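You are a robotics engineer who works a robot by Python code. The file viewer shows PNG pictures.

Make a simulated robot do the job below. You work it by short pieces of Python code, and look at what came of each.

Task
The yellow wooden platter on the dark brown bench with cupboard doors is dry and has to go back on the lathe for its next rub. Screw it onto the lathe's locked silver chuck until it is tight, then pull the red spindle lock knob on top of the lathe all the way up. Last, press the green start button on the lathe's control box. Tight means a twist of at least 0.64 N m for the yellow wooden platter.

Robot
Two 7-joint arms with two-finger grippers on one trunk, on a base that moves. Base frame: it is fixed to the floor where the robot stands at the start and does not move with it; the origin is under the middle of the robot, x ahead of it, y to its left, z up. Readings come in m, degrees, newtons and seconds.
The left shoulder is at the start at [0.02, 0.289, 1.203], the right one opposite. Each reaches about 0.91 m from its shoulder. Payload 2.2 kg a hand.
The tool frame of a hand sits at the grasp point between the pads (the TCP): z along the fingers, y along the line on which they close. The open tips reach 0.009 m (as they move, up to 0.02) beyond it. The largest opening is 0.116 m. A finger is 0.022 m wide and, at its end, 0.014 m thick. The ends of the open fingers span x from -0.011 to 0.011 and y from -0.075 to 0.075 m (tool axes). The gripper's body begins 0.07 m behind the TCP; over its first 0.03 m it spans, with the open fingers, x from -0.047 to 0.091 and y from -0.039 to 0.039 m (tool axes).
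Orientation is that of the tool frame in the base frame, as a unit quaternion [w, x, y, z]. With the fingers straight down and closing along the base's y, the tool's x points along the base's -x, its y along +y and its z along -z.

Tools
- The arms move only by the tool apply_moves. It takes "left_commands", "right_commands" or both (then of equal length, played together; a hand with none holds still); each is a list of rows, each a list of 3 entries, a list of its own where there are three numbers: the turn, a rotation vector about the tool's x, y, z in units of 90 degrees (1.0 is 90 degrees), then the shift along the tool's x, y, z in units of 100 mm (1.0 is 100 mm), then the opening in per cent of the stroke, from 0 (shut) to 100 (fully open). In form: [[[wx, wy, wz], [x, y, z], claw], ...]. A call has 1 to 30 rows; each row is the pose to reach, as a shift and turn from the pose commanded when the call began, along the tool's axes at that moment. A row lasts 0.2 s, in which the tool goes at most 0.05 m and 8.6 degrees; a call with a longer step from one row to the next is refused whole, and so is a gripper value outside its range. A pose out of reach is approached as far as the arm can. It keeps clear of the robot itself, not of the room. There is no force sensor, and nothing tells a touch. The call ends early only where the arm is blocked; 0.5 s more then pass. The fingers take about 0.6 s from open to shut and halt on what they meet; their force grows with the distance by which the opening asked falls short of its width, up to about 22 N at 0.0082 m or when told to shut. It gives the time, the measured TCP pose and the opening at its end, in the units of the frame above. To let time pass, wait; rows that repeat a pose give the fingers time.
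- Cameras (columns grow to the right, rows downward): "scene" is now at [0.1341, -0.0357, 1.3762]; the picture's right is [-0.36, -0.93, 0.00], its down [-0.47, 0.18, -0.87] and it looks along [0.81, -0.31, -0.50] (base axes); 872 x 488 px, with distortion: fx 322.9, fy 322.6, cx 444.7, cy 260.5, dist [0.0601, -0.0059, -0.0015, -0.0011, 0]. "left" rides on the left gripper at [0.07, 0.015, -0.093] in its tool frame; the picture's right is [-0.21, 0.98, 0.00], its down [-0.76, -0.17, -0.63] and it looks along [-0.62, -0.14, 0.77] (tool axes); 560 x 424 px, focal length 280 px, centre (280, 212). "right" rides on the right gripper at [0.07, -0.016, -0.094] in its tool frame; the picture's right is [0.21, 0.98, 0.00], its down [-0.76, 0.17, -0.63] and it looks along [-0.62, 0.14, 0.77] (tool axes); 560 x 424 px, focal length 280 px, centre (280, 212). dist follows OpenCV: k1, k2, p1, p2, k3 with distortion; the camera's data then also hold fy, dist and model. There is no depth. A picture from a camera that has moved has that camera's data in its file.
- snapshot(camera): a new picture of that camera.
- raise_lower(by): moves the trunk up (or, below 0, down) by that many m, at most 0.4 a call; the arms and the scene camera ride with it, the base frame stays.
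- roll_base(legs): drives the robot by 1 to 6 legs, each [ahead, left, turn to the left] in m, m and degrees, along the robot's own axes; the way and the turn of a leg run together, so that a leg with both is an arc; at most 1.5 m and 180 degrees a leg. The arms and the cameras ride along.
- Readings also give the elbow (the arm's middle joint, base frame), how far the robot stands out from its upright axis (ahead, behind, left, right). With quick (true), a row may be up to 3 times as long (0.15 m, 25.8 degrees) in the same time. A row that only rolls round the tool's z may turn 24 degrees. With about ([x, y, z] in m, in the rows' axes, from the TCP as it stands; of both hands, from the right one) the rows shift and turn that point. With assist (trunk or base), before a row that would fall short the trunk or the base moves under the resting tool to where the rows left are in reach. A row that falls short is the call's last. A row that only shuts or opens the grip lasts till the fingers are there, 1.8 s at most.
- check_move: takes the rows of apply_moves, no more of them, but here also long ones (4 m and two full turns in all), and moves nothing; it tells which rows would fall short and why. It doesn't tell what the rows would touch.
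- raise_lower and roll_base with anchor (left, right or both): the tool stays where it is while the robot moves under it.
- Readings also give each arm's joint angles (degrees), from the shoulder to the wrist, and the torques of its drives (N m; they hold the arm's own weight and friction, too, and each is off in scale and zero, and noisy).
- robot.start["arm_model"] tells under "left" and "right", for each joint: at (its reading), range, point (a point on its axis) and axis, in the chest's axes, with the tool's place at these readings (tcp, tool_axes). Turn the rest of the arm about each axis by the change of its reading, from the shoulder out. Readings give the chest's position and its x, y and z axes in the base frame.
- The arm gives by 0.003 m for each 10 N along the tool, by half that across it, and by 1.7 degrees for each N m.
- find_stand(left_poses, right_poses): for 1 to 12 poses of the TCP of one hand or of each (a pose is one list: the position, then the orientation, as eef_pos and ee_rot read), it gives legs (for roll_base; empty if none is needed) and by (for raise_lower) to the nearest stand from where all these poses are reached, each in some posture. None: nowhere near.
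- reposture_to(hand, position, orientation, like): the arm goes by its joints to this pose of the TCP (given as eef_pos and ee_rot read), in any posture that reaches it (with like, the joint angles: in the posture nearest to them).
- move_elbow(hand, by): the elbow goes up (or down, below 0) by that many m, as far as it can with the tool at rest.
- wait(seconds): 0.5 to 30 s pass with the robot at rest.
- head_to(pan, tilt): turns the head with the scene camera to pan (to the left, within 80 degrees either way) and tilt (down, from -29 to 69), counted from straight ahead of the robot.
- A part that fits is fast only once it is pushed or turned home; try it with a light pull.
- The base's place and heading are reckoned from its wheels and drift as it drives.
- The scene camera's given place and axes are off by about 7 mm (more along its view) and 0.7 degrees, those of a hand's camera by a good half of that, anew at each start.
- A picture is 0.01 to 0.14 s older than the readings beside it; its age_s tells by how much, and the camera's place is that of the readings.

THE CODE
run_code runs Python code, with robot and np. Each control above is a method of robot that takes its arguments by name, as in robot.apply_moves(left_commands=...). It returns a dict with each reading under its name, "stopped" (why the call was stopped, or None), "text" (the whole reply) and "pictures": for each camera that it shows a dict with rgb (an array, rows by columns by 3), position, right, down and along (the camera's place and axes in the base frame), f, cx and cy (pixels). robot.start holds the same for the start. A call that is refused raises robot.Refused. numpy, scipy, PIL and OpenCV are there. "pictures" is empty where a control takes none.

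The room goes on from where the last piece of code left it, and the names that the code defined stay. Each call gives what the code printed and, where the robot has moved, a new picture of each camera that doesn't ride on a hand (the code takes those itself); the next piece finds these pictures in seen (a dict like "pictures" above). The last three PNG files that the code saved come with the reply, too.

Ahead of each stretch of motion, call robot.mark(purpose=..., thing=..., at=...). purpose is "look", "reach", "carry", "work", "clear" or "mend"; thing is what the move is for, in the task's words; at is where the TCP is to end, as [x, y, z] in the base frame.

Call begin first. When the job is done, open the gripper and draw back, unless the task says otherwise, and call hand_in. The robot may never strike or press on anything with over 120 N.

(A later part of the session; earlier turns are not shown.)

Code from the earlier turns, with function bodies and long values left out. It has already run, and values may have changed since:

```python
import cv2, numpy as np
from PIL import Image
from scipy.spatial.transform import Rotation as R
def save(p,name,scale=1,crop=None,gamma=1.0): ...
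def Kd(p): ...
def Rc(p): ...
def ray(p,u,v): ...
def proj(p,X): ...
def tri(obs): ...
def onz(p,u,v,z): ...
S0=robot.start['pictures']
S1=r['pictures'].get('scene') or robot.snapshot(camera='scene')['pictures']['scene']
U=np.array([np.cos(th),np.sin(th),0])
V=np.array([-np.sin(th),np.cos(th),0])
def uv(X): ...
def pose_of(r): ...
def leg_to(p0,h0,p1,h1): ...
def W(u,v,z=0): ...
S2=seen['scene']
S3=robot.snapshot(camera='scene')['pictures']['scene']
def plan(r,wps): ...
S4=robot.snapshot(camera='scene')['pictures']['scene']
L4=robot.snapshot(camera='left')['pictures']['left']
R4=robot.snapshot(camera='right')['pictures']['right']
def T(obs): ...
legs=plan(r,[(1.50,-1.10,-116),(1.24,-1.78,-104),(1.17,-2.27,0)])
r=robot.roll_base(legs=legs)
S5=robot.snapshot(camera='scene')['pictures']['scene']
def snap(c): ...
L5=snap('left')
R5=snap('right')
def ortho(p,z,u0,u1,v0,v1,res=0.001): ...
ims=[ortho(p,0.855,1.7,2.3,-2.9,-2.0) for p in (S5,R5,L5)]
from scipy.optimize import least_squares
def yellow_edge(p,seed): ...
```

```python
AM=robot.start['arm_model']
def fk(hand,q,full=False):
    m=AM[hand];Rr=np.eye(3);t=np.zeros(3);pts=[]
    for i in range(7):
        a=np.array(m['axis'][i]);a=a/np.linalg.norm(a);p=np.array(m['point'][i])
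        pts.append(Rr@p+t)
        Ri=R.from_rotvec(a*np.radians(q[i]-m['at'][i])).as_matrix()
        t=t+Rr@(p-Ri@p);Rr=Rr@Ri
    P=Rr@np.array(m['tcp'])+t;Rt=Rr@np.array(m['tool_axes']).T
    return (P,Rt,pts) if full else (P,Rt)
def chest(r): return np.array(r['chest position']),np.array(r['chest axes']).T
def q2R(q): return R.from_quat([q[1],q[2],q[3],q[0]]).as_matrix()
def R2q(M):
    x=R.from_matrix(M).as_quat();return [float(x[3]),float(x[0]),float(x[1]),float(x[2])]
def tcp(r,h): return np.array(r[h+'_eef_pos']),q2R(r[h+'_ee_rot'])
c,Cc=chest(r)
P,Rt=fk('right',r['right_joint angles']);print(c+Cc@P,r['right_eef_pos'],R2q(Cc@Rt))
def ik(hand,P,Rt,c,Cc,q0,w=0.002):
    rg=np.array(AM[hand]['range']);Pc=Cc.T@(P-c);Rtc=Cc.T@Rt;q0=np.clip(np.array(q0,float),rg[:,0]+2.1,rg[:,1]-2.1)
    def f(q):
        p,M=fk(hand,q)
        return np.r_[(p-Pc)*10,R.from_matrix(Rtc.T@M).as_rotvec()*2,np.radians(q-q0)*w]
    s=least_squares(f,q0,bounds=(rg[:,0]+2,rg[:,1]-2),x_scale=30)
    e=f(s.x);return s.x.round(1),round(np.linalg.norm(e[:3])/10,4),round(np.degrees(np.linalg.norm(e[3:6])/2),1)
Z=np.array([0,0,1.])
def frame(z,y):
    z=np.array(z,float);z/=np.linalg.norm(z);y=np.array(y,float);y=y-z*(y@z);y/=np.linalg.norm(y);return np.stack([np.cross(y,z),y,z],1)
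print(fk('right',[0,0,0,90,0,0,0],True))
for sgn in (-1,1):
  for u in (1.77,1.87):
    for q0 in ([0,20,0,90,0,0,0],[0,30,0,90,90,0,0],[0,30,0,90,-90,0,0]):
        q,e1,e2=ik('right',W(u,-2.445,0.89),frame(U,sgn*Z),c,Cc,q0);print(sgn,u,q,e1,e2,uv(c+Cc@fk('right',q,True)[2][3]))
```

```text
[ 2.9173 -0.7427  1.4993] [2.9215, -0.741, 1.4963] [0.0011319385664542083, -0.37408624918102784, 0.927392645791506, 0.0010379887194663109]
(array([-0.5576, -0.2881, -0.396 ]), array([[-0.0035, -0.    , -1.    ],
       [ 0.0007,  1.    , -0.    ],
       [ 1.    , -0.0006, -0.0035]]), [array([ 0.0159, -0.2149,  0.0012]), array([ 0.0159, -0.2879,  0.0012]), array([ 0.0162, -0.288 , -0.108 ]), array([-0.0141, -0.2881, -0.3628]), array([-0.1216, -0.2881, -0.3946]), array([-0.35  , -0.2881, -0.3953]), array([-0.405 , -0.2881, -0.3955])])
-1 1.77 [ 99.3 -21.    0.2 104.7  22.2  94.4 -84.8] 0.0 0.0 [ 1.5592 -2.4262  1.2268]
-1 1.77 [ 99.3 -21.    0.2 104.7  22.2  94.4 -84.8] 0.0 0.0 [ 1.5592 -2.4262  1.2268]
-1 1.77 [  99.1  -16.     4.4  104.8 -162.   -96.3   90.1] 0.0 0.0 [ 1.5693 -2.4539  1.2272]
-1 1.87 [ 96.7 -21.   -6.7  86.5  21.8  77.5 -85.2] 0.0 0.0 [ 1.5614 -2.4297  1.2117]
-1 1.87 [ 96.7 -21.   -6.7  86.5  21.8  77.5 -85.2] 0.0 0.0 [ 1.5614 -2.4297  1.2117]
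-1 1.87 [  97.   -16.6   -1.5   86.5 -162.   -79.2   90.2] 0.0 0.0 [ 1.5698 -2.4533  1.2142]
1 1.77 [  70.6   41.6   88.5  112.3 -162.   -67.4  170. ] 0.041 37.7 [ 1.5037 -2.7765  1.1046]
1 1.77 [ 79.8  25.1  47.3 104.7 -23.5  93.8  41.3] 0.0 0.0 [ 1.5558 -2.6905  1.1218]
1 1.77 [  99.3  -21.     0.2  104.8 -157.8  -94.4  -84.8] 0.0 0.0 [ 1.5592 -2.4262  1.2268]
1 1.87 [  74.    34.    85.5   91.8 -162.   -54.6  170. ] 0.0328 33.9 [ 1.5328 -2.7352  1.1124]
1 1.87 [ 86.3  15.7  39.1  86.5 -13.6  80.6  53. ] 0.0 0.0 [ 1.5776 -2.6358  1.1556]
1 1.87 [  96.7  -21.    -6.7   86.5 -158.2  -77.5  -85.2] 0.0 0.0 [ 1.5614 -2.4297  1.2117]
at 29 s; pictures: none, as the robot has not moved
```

```python
def gray(im):
    g=np.log(im.astype(np.float32).mean(2)+5)
    return cv2.GaussianBlur(g,(0,0),1.5)-cv2.GaussianBlur(g,(0,0),10)
def matchplane(pics,z,u0,u1,v0,v1,step=50,half=35,srch=22,thr=0.6,avoid=[]):
    G=[gray(ortho(p,z,u0,u1,v0,v1)) for p in pics];out=[]
    H,Wd=G[0].shape
    for i in range(half+srch,H-half-srch,step):
        for j in range(half+srch,Wd-half-srch,step):
            uu,vv=u1-i*.001,v1-j*.001
            if any(np.hypot(uu-a,vv-b)<c_ for a,b,c_ in avoid): continue
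            t=G[0][i-half:i+half+1,j-half:j+half+1]
            gy,gx=np.gradient(t);ev=np.linalg.eigvalsh([[np.sum(gx*gx),np.sum(gx*gy)],[np.sum(gx*gy),np.sum(gy*gy)]])
            if ev[0]/ev[1]<0.08: continue
            obs=[(pics[0],*proj(pics[0],W(uu,vv,z))[0])]
            for p,g in zip(pics[1:],G[1:]):
                m=cv2.matchTemplate(g[i-half-srch:i+half+srch+1,j-half-srch:j+half+srch+1],t,cv2.TM_CCOEFF_NORMED)
                a,b=np.unravel_index(m.argmax(),m.shape)
                if m[a,b]<thr or min(a,b)==0 or max(a,b)==2*srch: continue
                da=0.5*(m[a-1,b]-m[a+1,b])/(m[a-1,b]-2*m[a,b]+m[a+1,b]);db=0.5*(m[a,b-1]-m[a,b+1])/(m[a,b-1]-2*m[a,b]+m[a,b+1])
                obs.append((p,*proj(p,W(uu-(a+da-srch)*.001,vv-(b+db-srch)*.001,z))[0]))
            if len(obs)==len(pics): out.append(obs)
    return out
for p,n in [(S0['scene'],'scene'),(S0['left'],'left'),(S0['right'],'right'),(S1,'scene'),(S2,'scene'),(S3,'scene'),(S4,'scene'),(S5,'scene'),(L4,'left'),(R4,'right'),(L5,'left'),(R5,'right')]: p['cam']=n
M5=matchplane([L5,S5,R5],0.853,1.78,2.5,-3.0,-1.7,step=35,avoid=[(1.96,-2.45,0.17),(2.19,-2.12,0.12),(1.9,-1.9,0.18),(2.2,-1.9,0.15),(2.35,-1.95,0.15)])
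print(len(M5))
Xs=np.array([uv(tri(o)[0]) for o in M5]);print(Xs[:,2].round(3), np.median(Xs[:,2]))
print(np.median([tri(o)[1] for o in M5],0))
```

```text
209
[0.866 0.864 0.864 0.864 0.865 0.866 0.867 0.866 0.865 0.863 0.863 0.863
 0.861 0.861 0.861 0.86  0.86  0.859 0.858 0.864 0.865 0.865 0.864 0.865
 0.865 0.863 0.861 0.862 0.863 0.862 0.861 0.86  0.86  0.86  0.86  0.859
 0.858 0.864 0.864 0.868 0.864 0.863 0.863 0.861 0.86  0.862 0.862 0.862
 0.861 0.859 0.86  0.859 0.86  0.859 0.858 0.865 0.864 0.866 0.866 0.865
 0.863 0.861 0.861 0.861 0.861 0.861 0.86  0.86  0.86  0.859 0.858 0.857
 0.857 0.862 0.862 0.863 0.863 0.862 0.861 0.861 0.86  0.86  0.859 0.859
 0.859 0.858 0.858 0.857 0.861 0.862 0.861 0.86  0.86  0.86  0.859 0.858
 0.857 0.857 0.862 0.86  0.859 0.86  0.859 0.859 0.857 0.856 0.861 0.861
 0.859 0.859 0.859 0.859 0.858 0.857 0.856 0.856 0.856 0.86  0.859 0.859
 0.859 0.858 0.858 0.857 0.857 0.857 0.856 0.856 0.858 0.858 0.858 0.858
 0.857 0.857 0.856 0.856 0.856 0.855 0.855 0.857 0.857 0.858 0.855 0.854
 0.854 0.859 0.858 0.858 0.855 0.853 0.861 0.861 0.86  0.858 0.857 0.858
 0.857 0.854 0.865 0.853 0.848 0.859 0.859 0.858 0.857 0.857 0.857 0.855
 0.853 0.852 0.849 0.851 0.85  0.85  0.849 0.857 0.857 0.856 0.851 0.85
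 0.848 0.857 0.857 0.856 0.852 0.851 0.851 0.851 0.849 0.848 0.849 0.847
 0.847 0.857 0.857 0.856 0.856 0.855 0.851 0.851 0.85  0.847 0.848 0.848
 0.848 0.847 0.847 0.855 0.849] 0.8586409719934942
[0.0036 0.0033 0.0035]
at 29 s; pictures: none, as the robot has not moved
```

```python
def stand(u,v,hr,dz=0):
    Cc=R.from_euler('z',hr+42.5,degrees=True).as_matrix();return W(u,v,1.2015+dz)+Cc@np.array([0.004,0,0]),Cc
def orbit(phi,sgn,C0,ax=U,rad=0.07):
    side=np.cross(Z,ax);side/=np.linalg.norm(side);up=np.cross(ax,side)
    e=np.cos(np.radians(phi))*side+np.sin(np.radians(phi))*up
    return C0+rad*e,frame(-e,sgn*ax)
C0=W(0.14,-0.624,1.10)
for st in [(0.0,0.0,-42.5,0),(0.25,0.05,-75,0),(0.3,0.05,-90,0),(0.1,0.0,-60,0),(0.1,0.0,-60,0.1),(0.1,0.0,-60,-0.15)]:
  c_,C_=stand(*st)
  for sgn in (1,-1):
    print(st,sgn)
    for rng in (range(60,151,15),range(45,-61,-15)):
        q=[150,10,25,50,-16,-100,15 if sgn>0 else -150]
        for phi in rng:
            q,e1,e2=ik('right',*orbit(phi,sgn,C0),c_,C_,q)
            if e1>0.002 or e2>1: break
            last=(phi,q,uv(c_+C_@fk('right',q,True)[2][3]).round(2))
        print('   ',last);last=None
```

```text
(0.0, 0.0, -42.5, 0) 1
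    (120, array([132.3,  18. ,  -1.1,  59. ,   5.8, -96.7,  35.2]), array([-0.05, -0.5 ,  1.41]))
    (0, array([ 131.4,   -2.9,   22.4,  129.4, -116.7, -101.5,  170. ]), array([ 0.05, -0.4 ,  1.42]))
(0.0, 0.0, -42.5, 0) -1
    (120, array([ 132.3,   21. ,    4.4,   59.1,    0.8,  -96.5, -141.6]), array([-0.07, -0.5 ,  1.41]))
    (-15, array([ 123.5,  -21. ,    8.8,  123.6, -109.4, -102.1,    3.6]), array([ 0.13, -0.33,  1.36]))
(0.25, 0.05, -75, 0) 1
    (105, array([ 117.7,    4.2,   12.6,   30.2,   -8.5, -102.8,   18.1]), array([ 0.04, -0.37,  1.35]))
    (-15, array([ 119.6,    0.7,   13.8,  122.4, -162. , -110.9,  168.5]), array([ 0.07, -0.36,  1.36]))
(0.25, 0.05, -75, 0) -1
    (105, array([ 117.3,    5.8,   18.9,   30.2,  -14.3, -103.2, -160.1]), array([ 0.04, -0.37,  1.34]))
    (-15, array([ 119.6,    0.7,   13.8,  122.4, -162. , -110.9,  -11.5]), array([ 0.07, -0.36,  1.36]))
(0.3, 0.05, -90, 0) 1
    (90, array([119.7,  -5.1,  21.6,  33. , -16.1, -88.3,  15.9]), array([ 0.06, -0.3 ,  1.36]))
    (-30, array([109.6, -21. ,   1.4, 100.6,  21.8, 110.6,   2.6]), array([ 0.14, -0.3 ,  1.29]))
(0.3, 0.05, -90, 0) -1
    (90, array([ 119. ,   -3.6,   27.4,   33. ,  -22. ,  -88.8, -162.4]), array([ 0.05, -0.3 ,  1.36]))
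    (-30, array([ 109.4,  -17.8,    4.3,  100.6, -162. , -111.8,   -0.8]), array([ 0.13, -0.31,  1.29]))
(0.1, 0.0, -60, 0) 1
    (120, array([ 121.1,    8.4,    8.7,   41.1,    2.9, -107. ,   30.4]), array([-0.02, -0.47,  1.36]))
    (0, array([ 132.8,   -8.2,   24.3,  130.6, -128.4,  -97.8,  170. ]), array([ 0.06, -0.37,  1.43]))
(0.1, 0.0, -60, 0) -1
    (120, array([ 120.7,   10.4,   14.6,   41.1,   -2.2, -106.9, -147.3]), array([-0.03, -0.47,  1.36]))
    (-15, array([ 121.7,  -14.2,   17.6,  124.4, -129.3, -113. ,   -2.3]), array([ 0.1 , -0.38,  1.36]))
(0.1, 0.0, -60, 0.1) 1
    (120, array([116.2,   8.4,   6.7,  48.3,   3.8, -95. ,  27.2]), array([-0.01, -0.48,  1.44]))
    (0, array([ 110.7,   -0.5,   26.5,  122.6, -140. , -113. ,  167.3]), array([ 0.05, -0.46,  1.41]))
(0.1, 0.0, -60, 0.1) -1
    (120, array([ 116. ,    9.5,    9.3,   48.3,    1.4,  -95. , -151.6]), array([-0.02, -0.48,  1.43]))
    (-15, array([ 105.5,  -20.7,    9.3,  113.4, -125.7, -113. ,    5.2]), array([ 0.14, -0.38,  1.36]))
(0.1, 0.0, -60, -0.15) 1
    (105, array([ 134.4,   10.4,   25. ,   39. ,  -15.2, -111.2,   39.6]), array([-0.05, -0.43,  1.29]))
    (-15, array([ 149.7,  -12.2,   22.1,  132.3, -127.6,  -96.7,  166.7]), array([ 0.04, -0.29,  1.34]))
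(0.1, 0.0, -60, -0.15) -1
    (105, array([ 134.4,   10.4,   25. ,   39.1,  -15.3, -111.2, -140.3]), array([-0.05, -0.43,  1.29]))
    (-30, array([ 138.1,  -18.4,   13.8,  127.1, -129.1, -111.8,   -4.3]), array([ 0.09, -0.32,  1.29]))
at 29 s; pictures: none, as the robot has not moved
```

```python
from scipy.ndimage import map_coordinates
def edge_pts(p,C,rad,n=Z,angs=range(0,360,6),w=5):
    im=p['rgb'].astype(float);g=im[...,1]-0.55*im[...,0]
    a=np.cross(n,U) if abs(n@U)<0.9 else np.cross(n,Z);a/=np.linalg.norm(a);b=np.cross(n,a)
    c0=proj(p,C)[0];out=[]
    for t in np.radians(list(angs)):
        e=proj(p,C+rad*(np.cos(t)*a+np.sin(t)*b))[0];d=(e-c0)/np.linalg.norm(e-c0)
        s=np.arange(-w,w,0.1);pts=e+s[:,None]*d
        v=map_coordinates(g,[pts[:,1],pts[:,0]],order=3);dv=np.gradient(cv2.GaussianBlur(v[:,None],(0,0),4)[:,0])
        out.append(pts[dv.argmin()])
    return np.array(out)
Cp=W(1.935,-2.442,0.897)
E={k:edge_pts(p,Cp,0.093) for k,p in dict(S=S5,L=L5,R=R5).items()}
for k,p in dict(S=S5,L=L5,R=R5).items():
    for z in (0.89,0.895,0.90):
        P=np.array([uv(onz(p,*e,z)) for e in E[k]])[:,:2]
        s=least_squares(lambda x:np.linalg.norm(P-x[:2],axis=1)-x[2],[1.93,-2.44,0.09],loss='soft_l1',f_scale=0.001);print(k,z,s.x)
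qg=ik('right',W(1.765,-2.442,0.893),frame(U,Z),c,Cc,[80,25,47,105,-23,94,41])[0];print(qg)
q0=np.array(r['right_joint angles'])
for t in np.linspace(0,1,11):
    P,Rt=fk('right',q0+(qg-q0)*t);print(round(t,1),uv(c+Cc@P),uv(Cc@Rt[:,2]))
CMD={h:tcp(r,h) for h in ('left','right')}
def rows_from(P0,R0,poses):
    return [[list(map(float,R.from_matrix(R0.T@M).as_rotvec()/(np.pi/2))),list(map(float,R0.T@(P-P0)*10)),float(g)] for P,M,g in poses]
def line(P0,R0,P1,R1,g0,g1,step=0.04,astep=7.5,n=None):
    rv=R.from_matrix(R0.T@R1).as_rotvec()
    n=n or int(np.ceil(max(np.linalg.norm(P1-P0)/step,np.degrees(np.linalg.norm(rv))/astep,1)))
    return [(P0+(P1-P0)*t,R0@R.from_rotvec(rv*t).as_matrix(),g0+(g1-g0)*t) for t in np.arange(1,n+1)/n]
ps=line(*CMD['right'],W(1.765,-2.442,0.893),frame(U,Z),100,35)
print(robot.check_move(right_commands=rows_from(*CMD['right'],ps))['text'])
```

```text
S 0.89 [ 1.933  -2.4434  0.095 ]
S 0.895 [ 1.9268 -2.4421  0.0941]
S 0.9 [ 1.9205 -2.4408  0.0931]
L 0.89 [ 1.9331 -2.4425  0.0937]
L 0.895 [ 1.9304 -2.44    0.093 ]
L 0.9 [ 1.9276 -2.4375  0.0923]
R 0.89 [ 1.9276 -2.4391  0.0935]
R 0.895 [ 1.9252 -2.4398  0.0929]
R 0.9 [ 1.9227 -2.4405  0.0922]
[ 80.1  24.8  47.2 105.8 -23.2  94.8  40.9]
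0.0 [ 1.6491 -2.5185  1.4993] [ 0.0028  0.0011 -1.    ]
0.1 [ 1.7466 -2.4903  1.4122] [ 0.129   0.1071 -0.9859]
0.2 [ 1.8223 -2.4578  1.3227] [ 0.2484  0.2277 -0.9415]
0.3 [ 1.8758 -2.4244  1.236 ] [ 0.362   0.3489 -0.8644]
0.4 [ 1.9083 -2.3938  1.1564] [ 0.4727  0.4536 -0.7556]
0.5 [ 1.9215 -2.3702  1.0867] [ 0.5833  0.5239 -0.6208]
0.6 [ 1.918  -2.3573  1.0283] [ 0.6947  0.5437 -0.471 ]
0.7 [ 1.8998 -2.3576  0.9809] [ 0.8036  0.5015 -0.3206]
0.8 [ 1.8682 -2.3725  0.9434] [ 0.901   0.3925 -0.1847]
0.9 [ 1.8234 -2.4014  0.9145] [ 0.9724  0.221  -0.0757]
1.0 [ 1.7652 -2.4417  0.8936] [1.     0.0004 0.0013]
every row is in reach
at 29 s; pictures: scene
```

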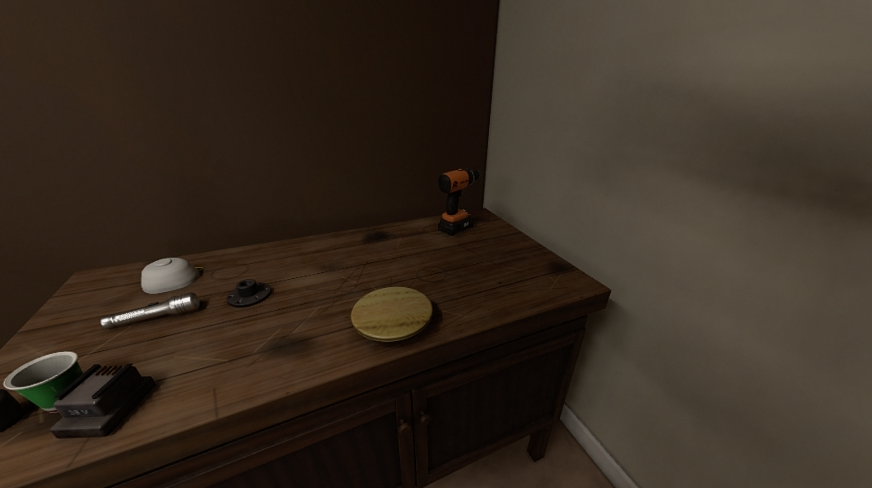

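```python
def go(hand,poses,**k):
    global r
    r=robot.apply_moves(**{hand+'_commands':rows_from(*CMD[hand],poses)},**k)
    CMD[hand]=(poses[-1][0],poses[-1][1])
    P,M=tcp(r,hand)
    print('t',r['t'],'stopped',r['stopped'],'tcp',uv(P),'err mm',(uv(P-poses[-1][0])*1000).round(1),'rot err',np.degrees(R.from_matrix(poses[-1][1].T@M).as_rotvec()).round(2),'gap',r[hand+'_finger_gap'],'q',r[hand+'_joint angles'],'elbow',uv(np.array(r[hand+'_elbow'])))
    extra=[l for l in r['text'].split('\n') if not any(l.startswith(s) for s in ('t:','left_','right_','trunk','robot x','stands','chest','head'))]
    if extra: print(extra)
    return r
def snap(cn):
    p=robot.snapshot(camera=cn)['pictures'][cn];p['cam']=cn
    p['tcp']={h:tcp(r,h) for h in ('left','right')};p['gap']={h:r[h+'_finger_gap'] for h in ('left','right')};return p
ps=line(*CMD['right'],W(1.765,-2.440,0.893),frame(U,Z),100,34)
robot.mark(purpose="reach",thing="yellow wooden platter",at=list(ps[-1][0]))
k=int(len(ps)*0.6)
go('right',ps[:k]);R6=snap('right')
go('right',ps[k:]);R7=snap('right');S7=snap('scene');L7=snap('left')
save(R6,'r6.png',2,gamma=0.7);save(R7,'r7.png',2,gamma=0.6);save(L7,'l7.png',2,gamma=0.7)
```

```text
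t 32.4 stopped None tcp [ 1.7202 -2.4733  1.1391] err mm [ 1.2 -0.3 -2.3] rot err [-0.02 -0.19 -0.16] gap 0.0692 q [160.8, 1.8, 3.9, 132.6, -28.8, 29.3, 79.3] elbow [ 1.3706 -2.5696  1.5361]
["right joints allow a turn about the tool's z of: [210.0, -60.0]"]
t 34.9 stopped None tcp [ 1.7643 -2.4382  0.8953] err mm [-0.7  1.8  2.3] rot err [-0.21 -0.05 -0.08] gap 0.0376 q [98.7, -8.6, 11.9, 106.4, 11.7, 100.1, 81.2] elbow [ 1.5789 -2.4993  1.2286]
["right joints allow a turn about the tool's z of: [190.0, -50.0]"]
at 35 s; pictures: scene, r6.png, r7.png, l7.png
```

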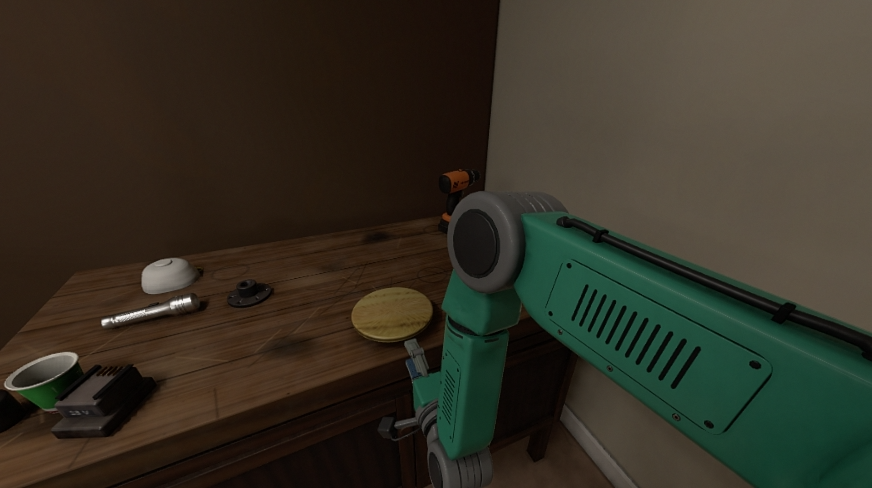

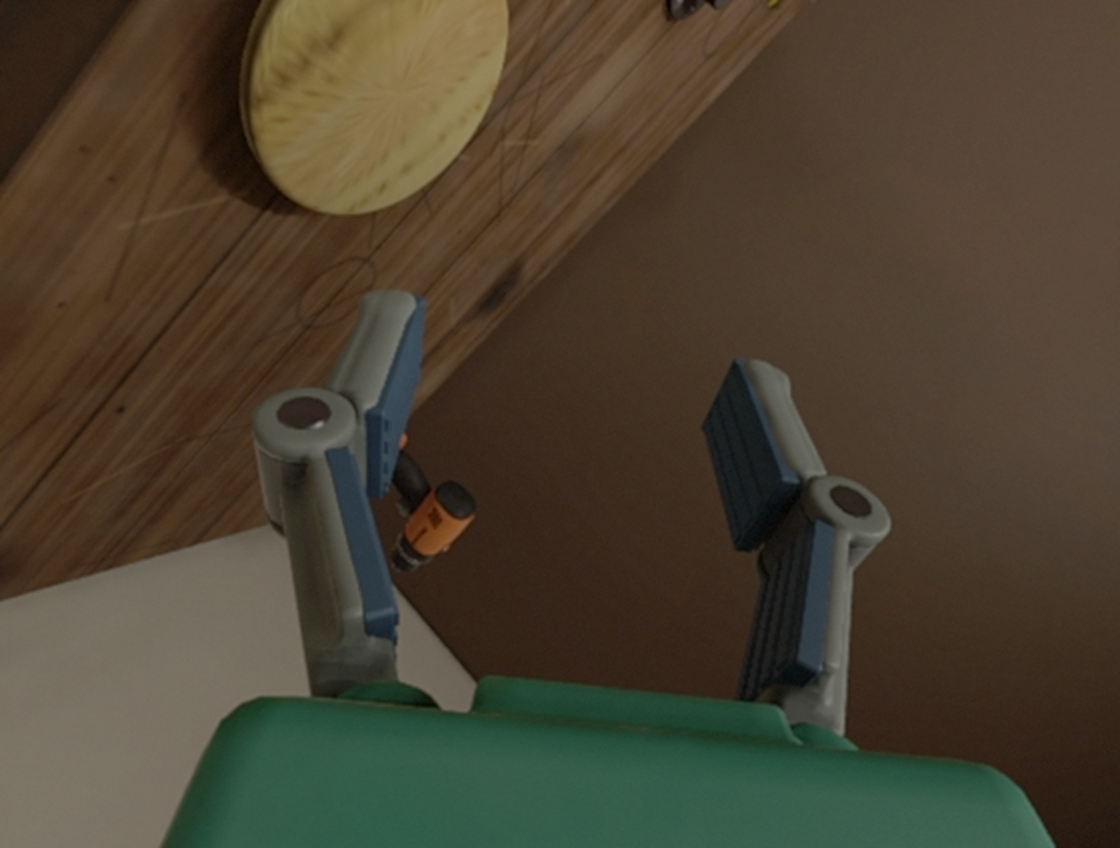

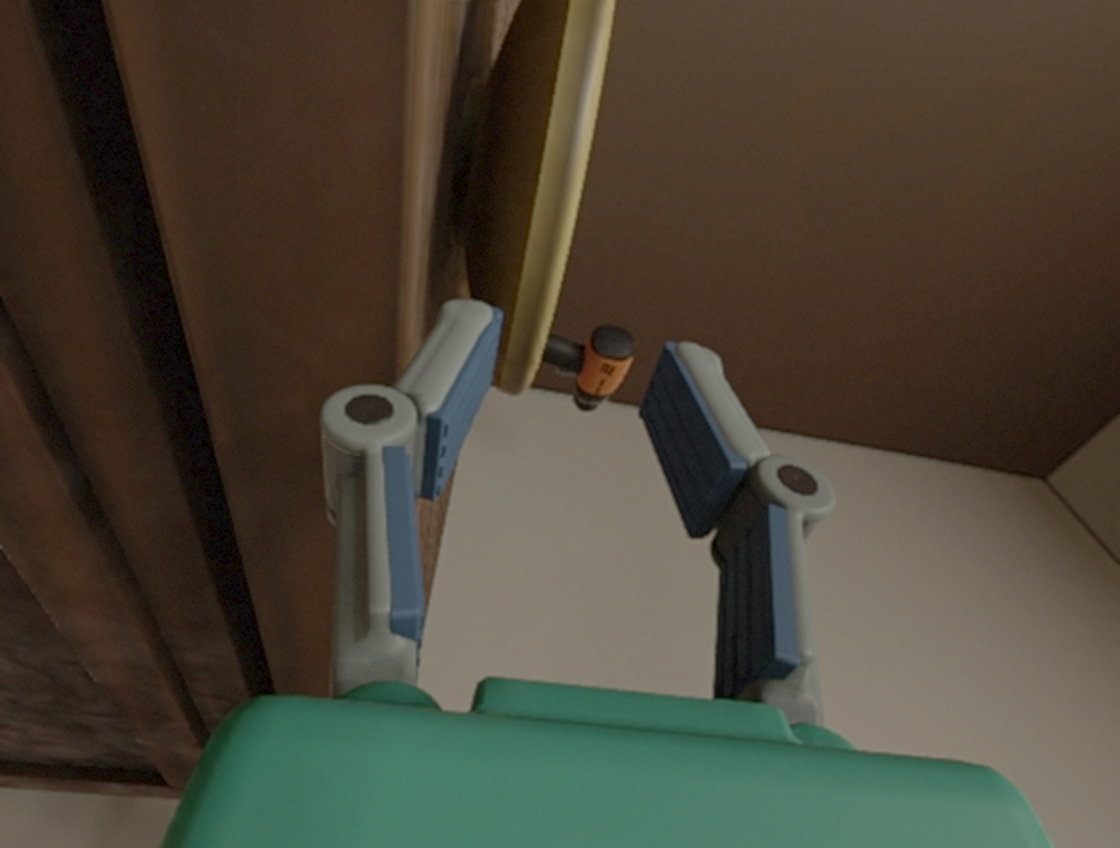

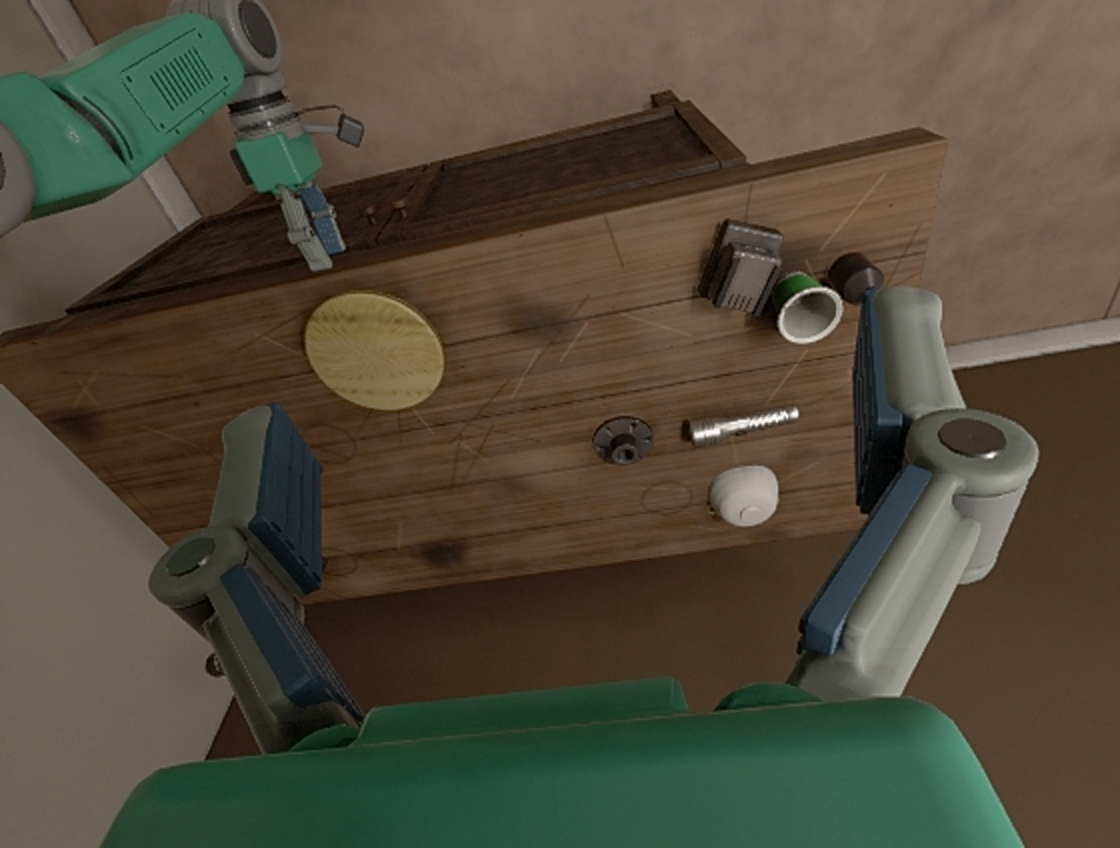

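```python
save(R7,'z1.png',6,crop=(150,120,430,290),gamma=0.6)
save(R7,'z2.png',6,crop=(180,0,340,210),gamma=0.4)
save(R6,'z3.png',5,crop=(115,130,455,290),gamma=0.6)
def cam_in_tool(p,h):
    P,M=p['tcp'][h];return M.T@(p['position']-P),M.T@Rc(p)
print(cam_in_tool(R7,'right'),cam_in_tool(R6,'right'),cam_in_tool(L7,'left'))
```

```text
(array([ 0.0693, -0.0147, -0.0919]), array([[ 0.2166, -0.755 , -0.6189],
       [ 0.9763,  0.1666,  0.1385],
       [-0.0015, -0.6342,  0.7731]])) (array([ 0.0686, -0.0152, -0.0935]), array([[ 0.2142, -0.7567, -0.6176],
       [ 0.9767,  0.1662,  0.1351],
       [ 0.0005, -0.6322,  0.7748]])) (array([ 0.0689,  0.0151, -0.0951]), array([[-0.2143, -0.7559, -0.6187],
       [ 0.9767, -0.1658, -0.1359],
       [ 0.0001, -0.6333,  0.7739]]))
at 35 s; pictures: z1.png, z2.png, z3.png
```

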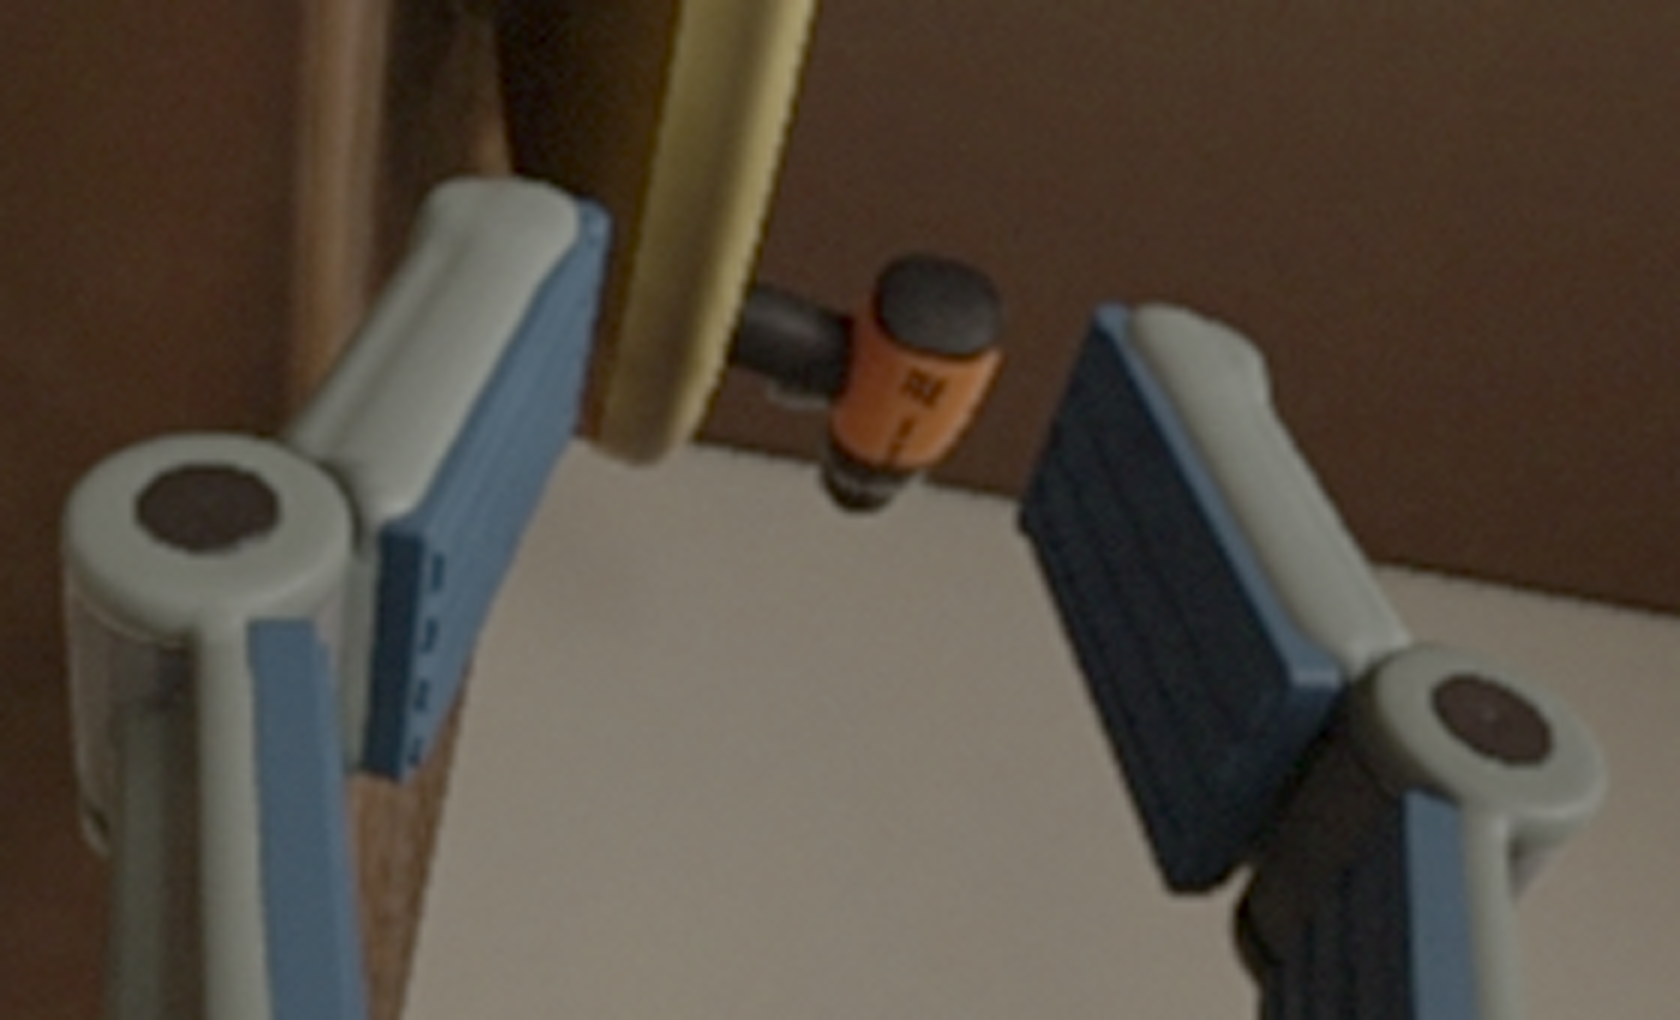

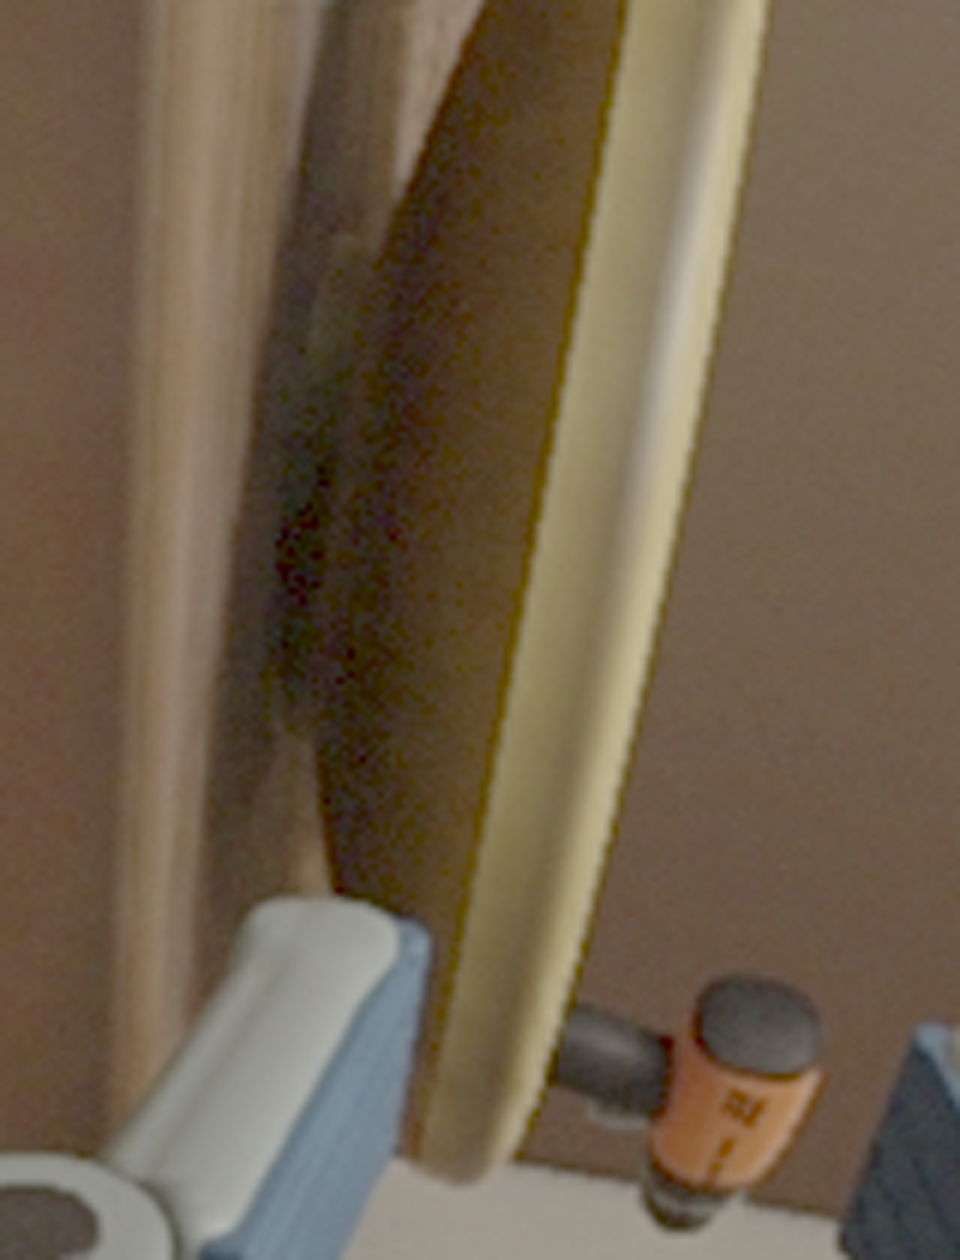

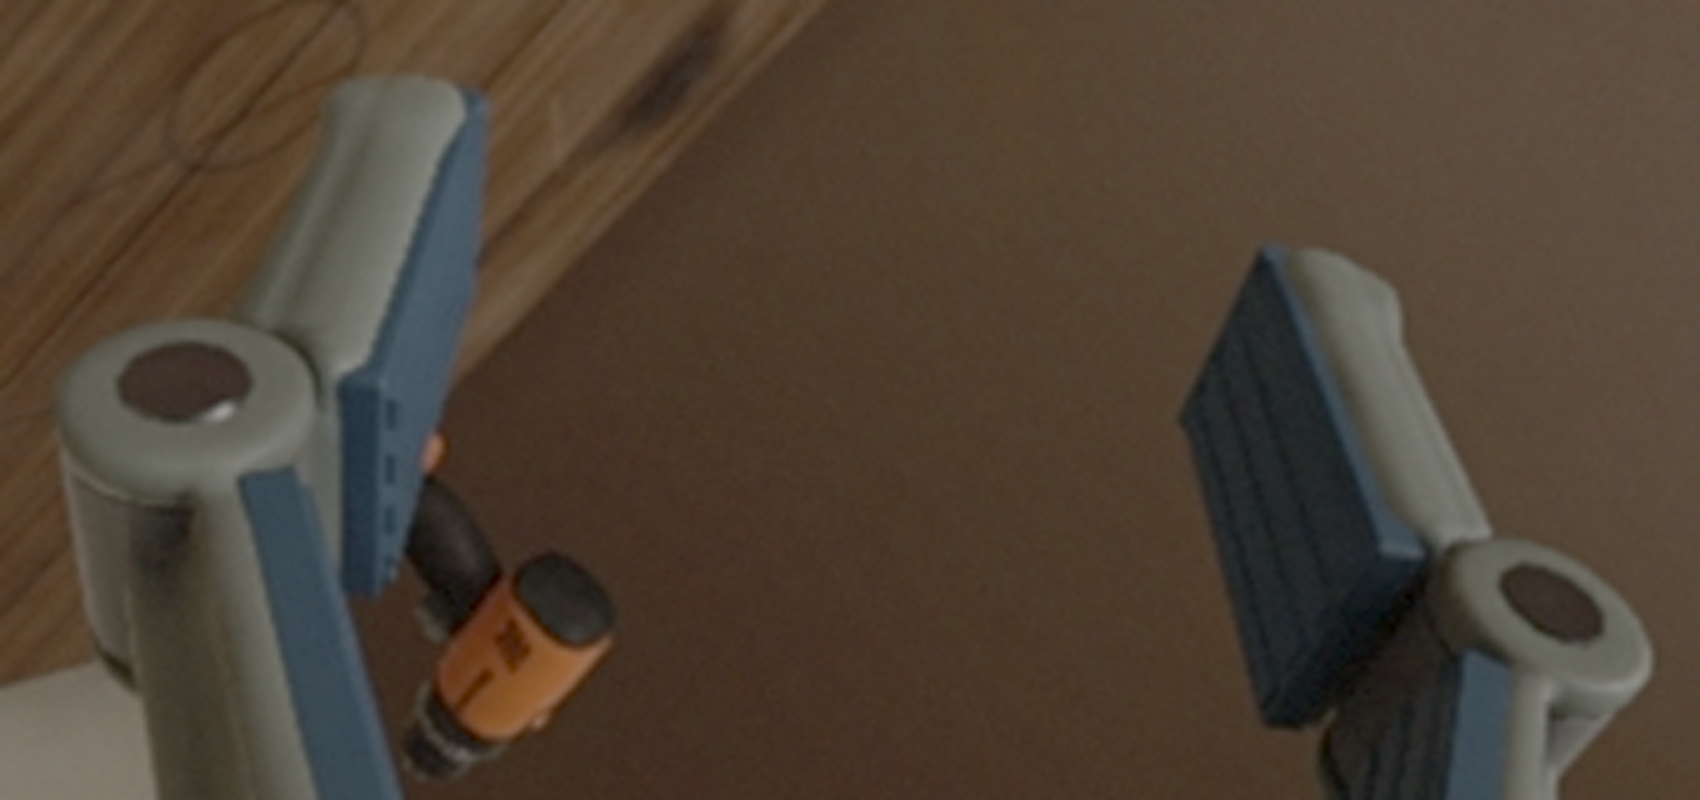

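```python
def zp(X,Y,s,crop): return ((X+.5)/s-.5+crop[0],(Y+.5)/s-.5+crop[1])
R6['cam']='right'
M6=matchplane([L5,R6],0.857,1.78,2.5,-3.0,-2.0,step=25,avoid=[(1.95,-2.44,0.16),(2.19,-2.12,0.12)])
M6=[o for o in M6 if 15<o[1][1]<545 and 12<o[1][2]<400]
print(len(M6))
c1=(150,120);c3=(115,130)
# symmetric finger pairs: (gap, left px, right px, on pad face)
FP=[(0.0376,zp(607,212,6,c1),zp(1098,315,6,c1),True),(0.0376,zp(418,532,6,c1),zp(1294,682,6,c1),True),(0.0376,zp(404,779,6,c1),zp(1170,892,6,c1),True),(0.0376,zp(207,508,6,c1),zp(1492,720,6,c1),False),
    (0.0692,zp(488,98,5,c3),zp(1260,254,5,c3),True),(0.0692,zp(381,386,5,c3),zp(1386,554,5,c3),True),(0.0692,zp(381,595,5,c3),zp(1264,724,5,c3),True),(0.0692,zp(184,382,5,c3),zp(1552,603,5,c3),False),
    (0.1143,zp(178,439,2,(0,0)),zp(947,555,2,(0,0)),False)]
def nomcam(h):
    s=1 if h=='right' else -1
    rt=np.array([0.2145*s,0.9767,0]);al=np.array([-0.6183,0.1360*s,0.7740]);al-=rt*(al@rt)/(rt@rt);al/=np.linalg.norm(al);rt/=np.linalg.norm(rt);dn=np.cross(al,rt)
    return dict(position=np.array([0.0695,-0.0155*s,-0.0935]),right=rt,down=dn,along=al,f=280.4,cx=280.,cy=212.,cam=h)
CAL={k:np.zeros(6) for k in ('scene','left','right')}
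def cor(p,cal=None):
    x=(cal or CAL)[p['cam']];M=Rc(p);q=dict(p)
    q['position']=p['position']+M@x[:3];M=M@R.from_rotvec(x[3:]).as_matrix()
    q['right'],q['down'],q['along']=M.T;return q
def nray(p,u,v):
    o,d=ray(p,u,v);d=Rc(p).T@d;return d/np.linalg.norm(d)
def pack(Ms,pics):
    return [np.array([nray(*o[i]) for o in Ms]) for i in range(len(pics))]
sets=[([L5,S5,R5],pack(M5,[L5,S5,R5])),([L5,R6],pack(M6,[L5,R6]))]
NR=nomcam('right')
FD=[(g,nray(NR,*a),nray(NR,*b),f) for g,a,b,f in FP]
def fing(cal):
    p=cor(NR,cal);res=[];pts=[]
    for g,a,b,f in FD:
        o=p['position'];a=Rc(p)@a;b=Rc(p)@b;m=np.array([1,-1,1.])
        A=np.zeros((3,3));B=np.zeros(3)
        for oo,dd in ((o*m,a*m),(o,b)):
            Q=np.eye(3)-np.outer(dd,dd);A+=Q;B+=Q@oo
        X=np.linalg.solve(A,B);pts.append(X)
        res+=list(np.cross(X-o,b)/0.0003)
        if f: res.append((X[1]-g/2)/0.0006)
    for i in (1,5): res.append((pts[i][0]+pts[i+1][0])/0.0008)
    return res,pts
def resid(x):
    cal=dict(scene=x[:6],left=x[6:12],right=x[12:18]);zb=x[18];res=[]
    for pics,D in sets:
        Ps=[]
        for p,d in zip(pics,D):
            p=cor(p,cal)
            dd=d@Rc(p).T;o=p['position']+(x[19:22]*0.001 if pics[-1] is R6 and p['cam']=='right' else 0)
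            Ps.append(o[:2]+dd[:,:2]*((zb-o[2])/dd[:,2])[:,None])
        for P in Ps[1:]: res+=list(((P-Ps[0])/0.002).ravel())
    res+=fing(cal)[0]
    sg=np.r_[[.004,.004,.007],[.007]*3,[.0025,.0025,.004],[.004]*3,[.0025,.0025,.004],[.004]*3]
    return np.r_[res,x[:18]/sg,x[19:22]]
x0=np.zeros(22);x0[18]=0.857
s=least_squares(resid,x0,loss='soft_l1',x_scale=np.r_[[.001]*19,1,1,1])
print(s.x, np.median(abs(s.fun)),np.median(abs(resid(x0))))
CAL=dict(scene=s.x[:6],left=s.x[6:12],right=s.x[12:18]);ZB=s.x[18]
print(np.array(fing(CAL)[1]))
print(np.array(fing({k:np.zeros(6) for k in CAL})[1]))
```

```text
288
[-0.003  -0.0046  0.0053 -0.0057 -0.0014 -0.0145 -0.0019  0.0016 -0.0017
  0.006   0.0017 -0.002  -0.0031  0.0006 -0.0024 -0.0017  0.0017  0.0003
  0.8526 -1.8677 -0.2784  0.0447] 0.17367050287765695 2.5969448936529194
[[ 0.011   0.0185  0.0126]
 [ 0.0091  0.0258 -0.0234]
 [-0.0098  0.025  -0.0244]
 [ 0.0112  0.0363 -0.0266]
 [ 0.0107  0.0347  0.0116]
 [ 0.0105  0.0343 -0.0266]
 [-0.0095  0.034  -0.0261]
 [ 0.0114  0.0449 -0.0301]
 [ 0.0118  0.0576 -0.0396]]
[[ 0.0203  0.0155 -0.0027]
 [ 0.0188  0.0215 -0.0331]
 [ 0.003   0.0208 -0.0338]
 [ 0.0206  0.0303 -0.0357]
 [ 0.02    0.029  -0.0035]
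 [ 0.02    0.0286 -0.0357]
 [ 0.0033  0.0284 -0.0352]
 [ 0.0207  0.0375 -0.0386]
 [ 0.021   0.0481 -0.0465]]
at 35 s; pictures: none, as the robot has not moved
```

```python
S5c,L5c,R5c,R6c,R7c=[cor(p) for p in (S5,L5,R5,R6,R7)]
for p in (R6c,): p['position']=p['position']+s.x[19:22]*0.001
Cp=W(1.927,-2.44,0.89)
for k,p in dict(S=S5c,L=L5c,R=R5c).items():
    E[k]=edge_pts(p,Cp,0.093)
    for z in (0.885,0.89,0.895):
        P=np.array([uv(onz(p,*e,z)) for e in E[k]])[:,:2]
        s_=least_squares(lambda x:np.linalg.norm(P-x[:2],axis=1)-x[2],[1.93,-2.44,0.09],loss='soft_l1',f_scale=0.001);print(k,z,s_.x)
def g2(im):
    g=np.log(im.astype(np.float32).mean(2)+5)
    return cv2.GaussianBlur(g,(0,0),1.5)-cv2.GaussianBlur(g,(0,0),5)
zs=np.arange(0.865,0.905,0.001)
u0,u1,v0,v1=1.81,2.05,-2.56,-2.32
uu,vv=np.meshgrid(np.arange(u1,u0,-.001),np.arange(v1,v0,-.001),indexing='ij')
rr=np.hypot(uu-1.928,vv+2.44)
sc_=[]
for z in zs:
    G=[g2(ortho(p,z,u0,u1,v0,v1)) for p in (S5c,L5c,R5c,R6c)]
    row=[]
    for a,b in [(0,.02),(.02,.035),(.035,.05),(.05,.065),(.065,.078)]:
        m=(rr>=a)&(rr<b)
        row.append(np.mean([np.corrcoef(G[i][m],G[j][m])[0,1] for i,j in [(0,1),(0,2),(1,2)]]))
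    sc_.append(row)
sc_=np.array(sc_);print(zs[sc_.argmax(0)],sc_.max(0))
# rectified side view from R7 on the vertical plane through the centre facing the camera
def sideview(p,C,n,half=0.11,h0=-0.05,h1=0.03,res=0.0002):
    d=C-p['position'];d-=n*(d@n);d/=np.linalg.norm(d);e=np.cross(d,n)
    a,b=np.meshgrid(np.arange(-half,half,res),np.arange(h1,h0,-res))
    X=C+a.reshape(-1,1)*e+b.reshape(-1,1)*n
    q=proj(p,X).reshape(*a.shape,2).astype(np.float32)
    return cv2.remap(p['rgb'],q[...,0],q[...,1],cv2.INTER_CUBIC)
im=sideview(R7c,W(1.928,-2.44,0.89),Z,half=0.125);im=(255*(im/255.)**0.45).astype(np.uint8)
for y in range(0,400,50): im[y,::6]=(0,255,255)
for x in range(25,1250,50): im[::6,x]=(0,255,255)
save(im,'z1.png',1.3);print(uv(R7c['position']))
```

```text
S 0.885 [ 1.9381 -2.443   0.0949]
S 0.89 [ 1.932  -2.4417  0.0939]
S 0.895 [ 1.9258 -2.4404  0.093 ]
L 0.885 [ 1.9324 -2.445   0.0943]
L 0.89 [ 1.9297 -2.4425  0.0936]
L 0.895 [ 1.927  -2.44    0.0929]
R 0.885 [ 1.932  -2.4396  0.0946]
R 0.89 [ 1.9295 -2.4403  0.094 ]
R 0.895 [ 1.9271 -2.441   0.0933]
[0.896 0.897 0.897 0.897 0.897] [0.7245 0.7532 0.9099 0.9603 0.9623]
[ 1.6703 -2.3685  0.8769]
at 35 s; pictures: z1.png
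```

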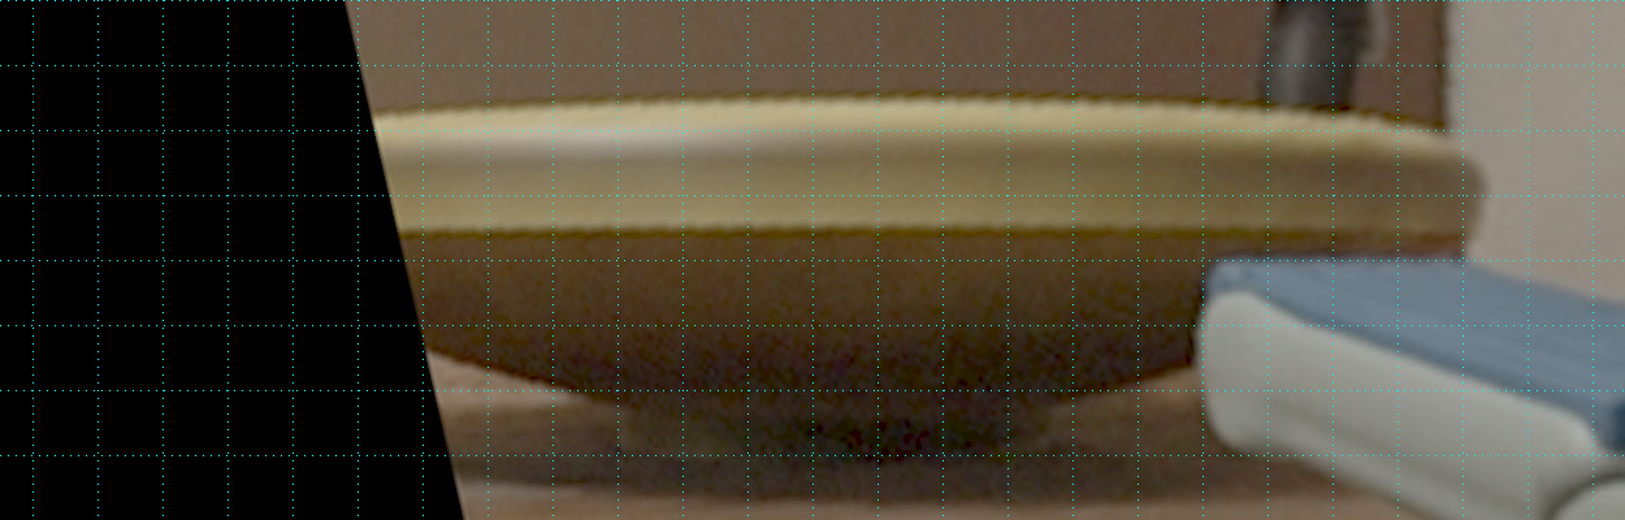

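```python
b=np.radians(15);zg=np.cos(b)*U-np.sin(b)*Z;Rg=frame(zg,Z)
Tip=W(1.856,-2.444,0.8853-0.002)   # commanded frame (arm rests ~2 mm above its aim)
Pg=Tip-0.019*zg
Pmid=Pg-0.024*U+0.003*Z
robot.mark(purpose="reach",thing="yellow wooden platter",at=list(Pg))
P0,R0=CMD['right']
ps=line(P0,R0,Pmid-0.022*U+0.005*Z,Rg,34,31,n=3)+[(Pmid,Rg,31)]
go('right',ps);R8=snap('right');R8c=cor(R8)
def realtcp(p,h):
    n=nomcam(h);M=Rc(p)@Rc(n).T;return p['position']-M@n['position'],M
print('tcp by cam',uv(realtcp(R8,'right')[0]))
def draw(p,curves,name,scale=3,crop=None,gamma=0.6):
    im=p['rgb'];crop=crop or (0,0,im.shape[1],im.shape[0])
    im=im[crop[1]:crop[3],crop[0]:crop[2]];im=(255*(im/255.)**gamma).astype(np.uint8)
    im=cv2.resize(im,None,fx=scale,fy=scale,interpolation=cv2.INTER_CUBIC)
    for X,col in curves:
        X=np.atleast_2d(X);X=X[(X-p['position'])@p['along']>0.01]
        if len(X)==0: continue
        for q in proj(p,X):
            if np.all(abs(q)<5000): cv2.circle(im,(int(round((q[0]-crop[0]+.5)*scale-.5)),int(round((q[1]-crop[1]+.5)*scale-.5))),1,col,-1)
    if name: Image.fromarray(im).save(name)
    return im
def circ(C,n,rad,k=120):
    a=np.cross(n,U) if abs(n@U)<0.9 else np.cross(n,Z);a/=np.linalg.norm(a);b=np.cross(n,a);t=np.linspace(0,2*np.pi,k,endpoint=False)[:,None]
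    return C+rad*(np.cos(t)*a+np.sin(t)*b)
Cb=W(1.927,-2.443,0)
draw(R8c,[(circ(Cb+0.897*Z,Z,0.09),(255,0,0)),(circ(Cb+0.882*Z,Z,0.0935),(0,255,0)),(circ(Cb+0.8526*Z,Z,0.033),(0,255,255)),(np.array([W(1.81,v,0.8526) for v in np.arange(-2.6,-2.3,0.003)]),(255,0,255))],'z1.png',3,gamma=0.5)
```

```text
t 36.5 stopped None tcp [ 1.8133 -2.4417  0.8919] err mm [-0.4  2.3  0.7] rot err [ 0.14 -0.13  0.11] gap 0.0348 q [106.2, -5.3, 13.5, 104.3, 13.3, 75.3, 78.0] elbow [ 1.5774 -2.5145  1.2766]
["right joints allow a turn about the tool's z of: [210.0, -50.0]"]
tcp by cam [ 1.8142 -2.4415  0.893 ]
at 37 s; pictures: scene, z1.png
```

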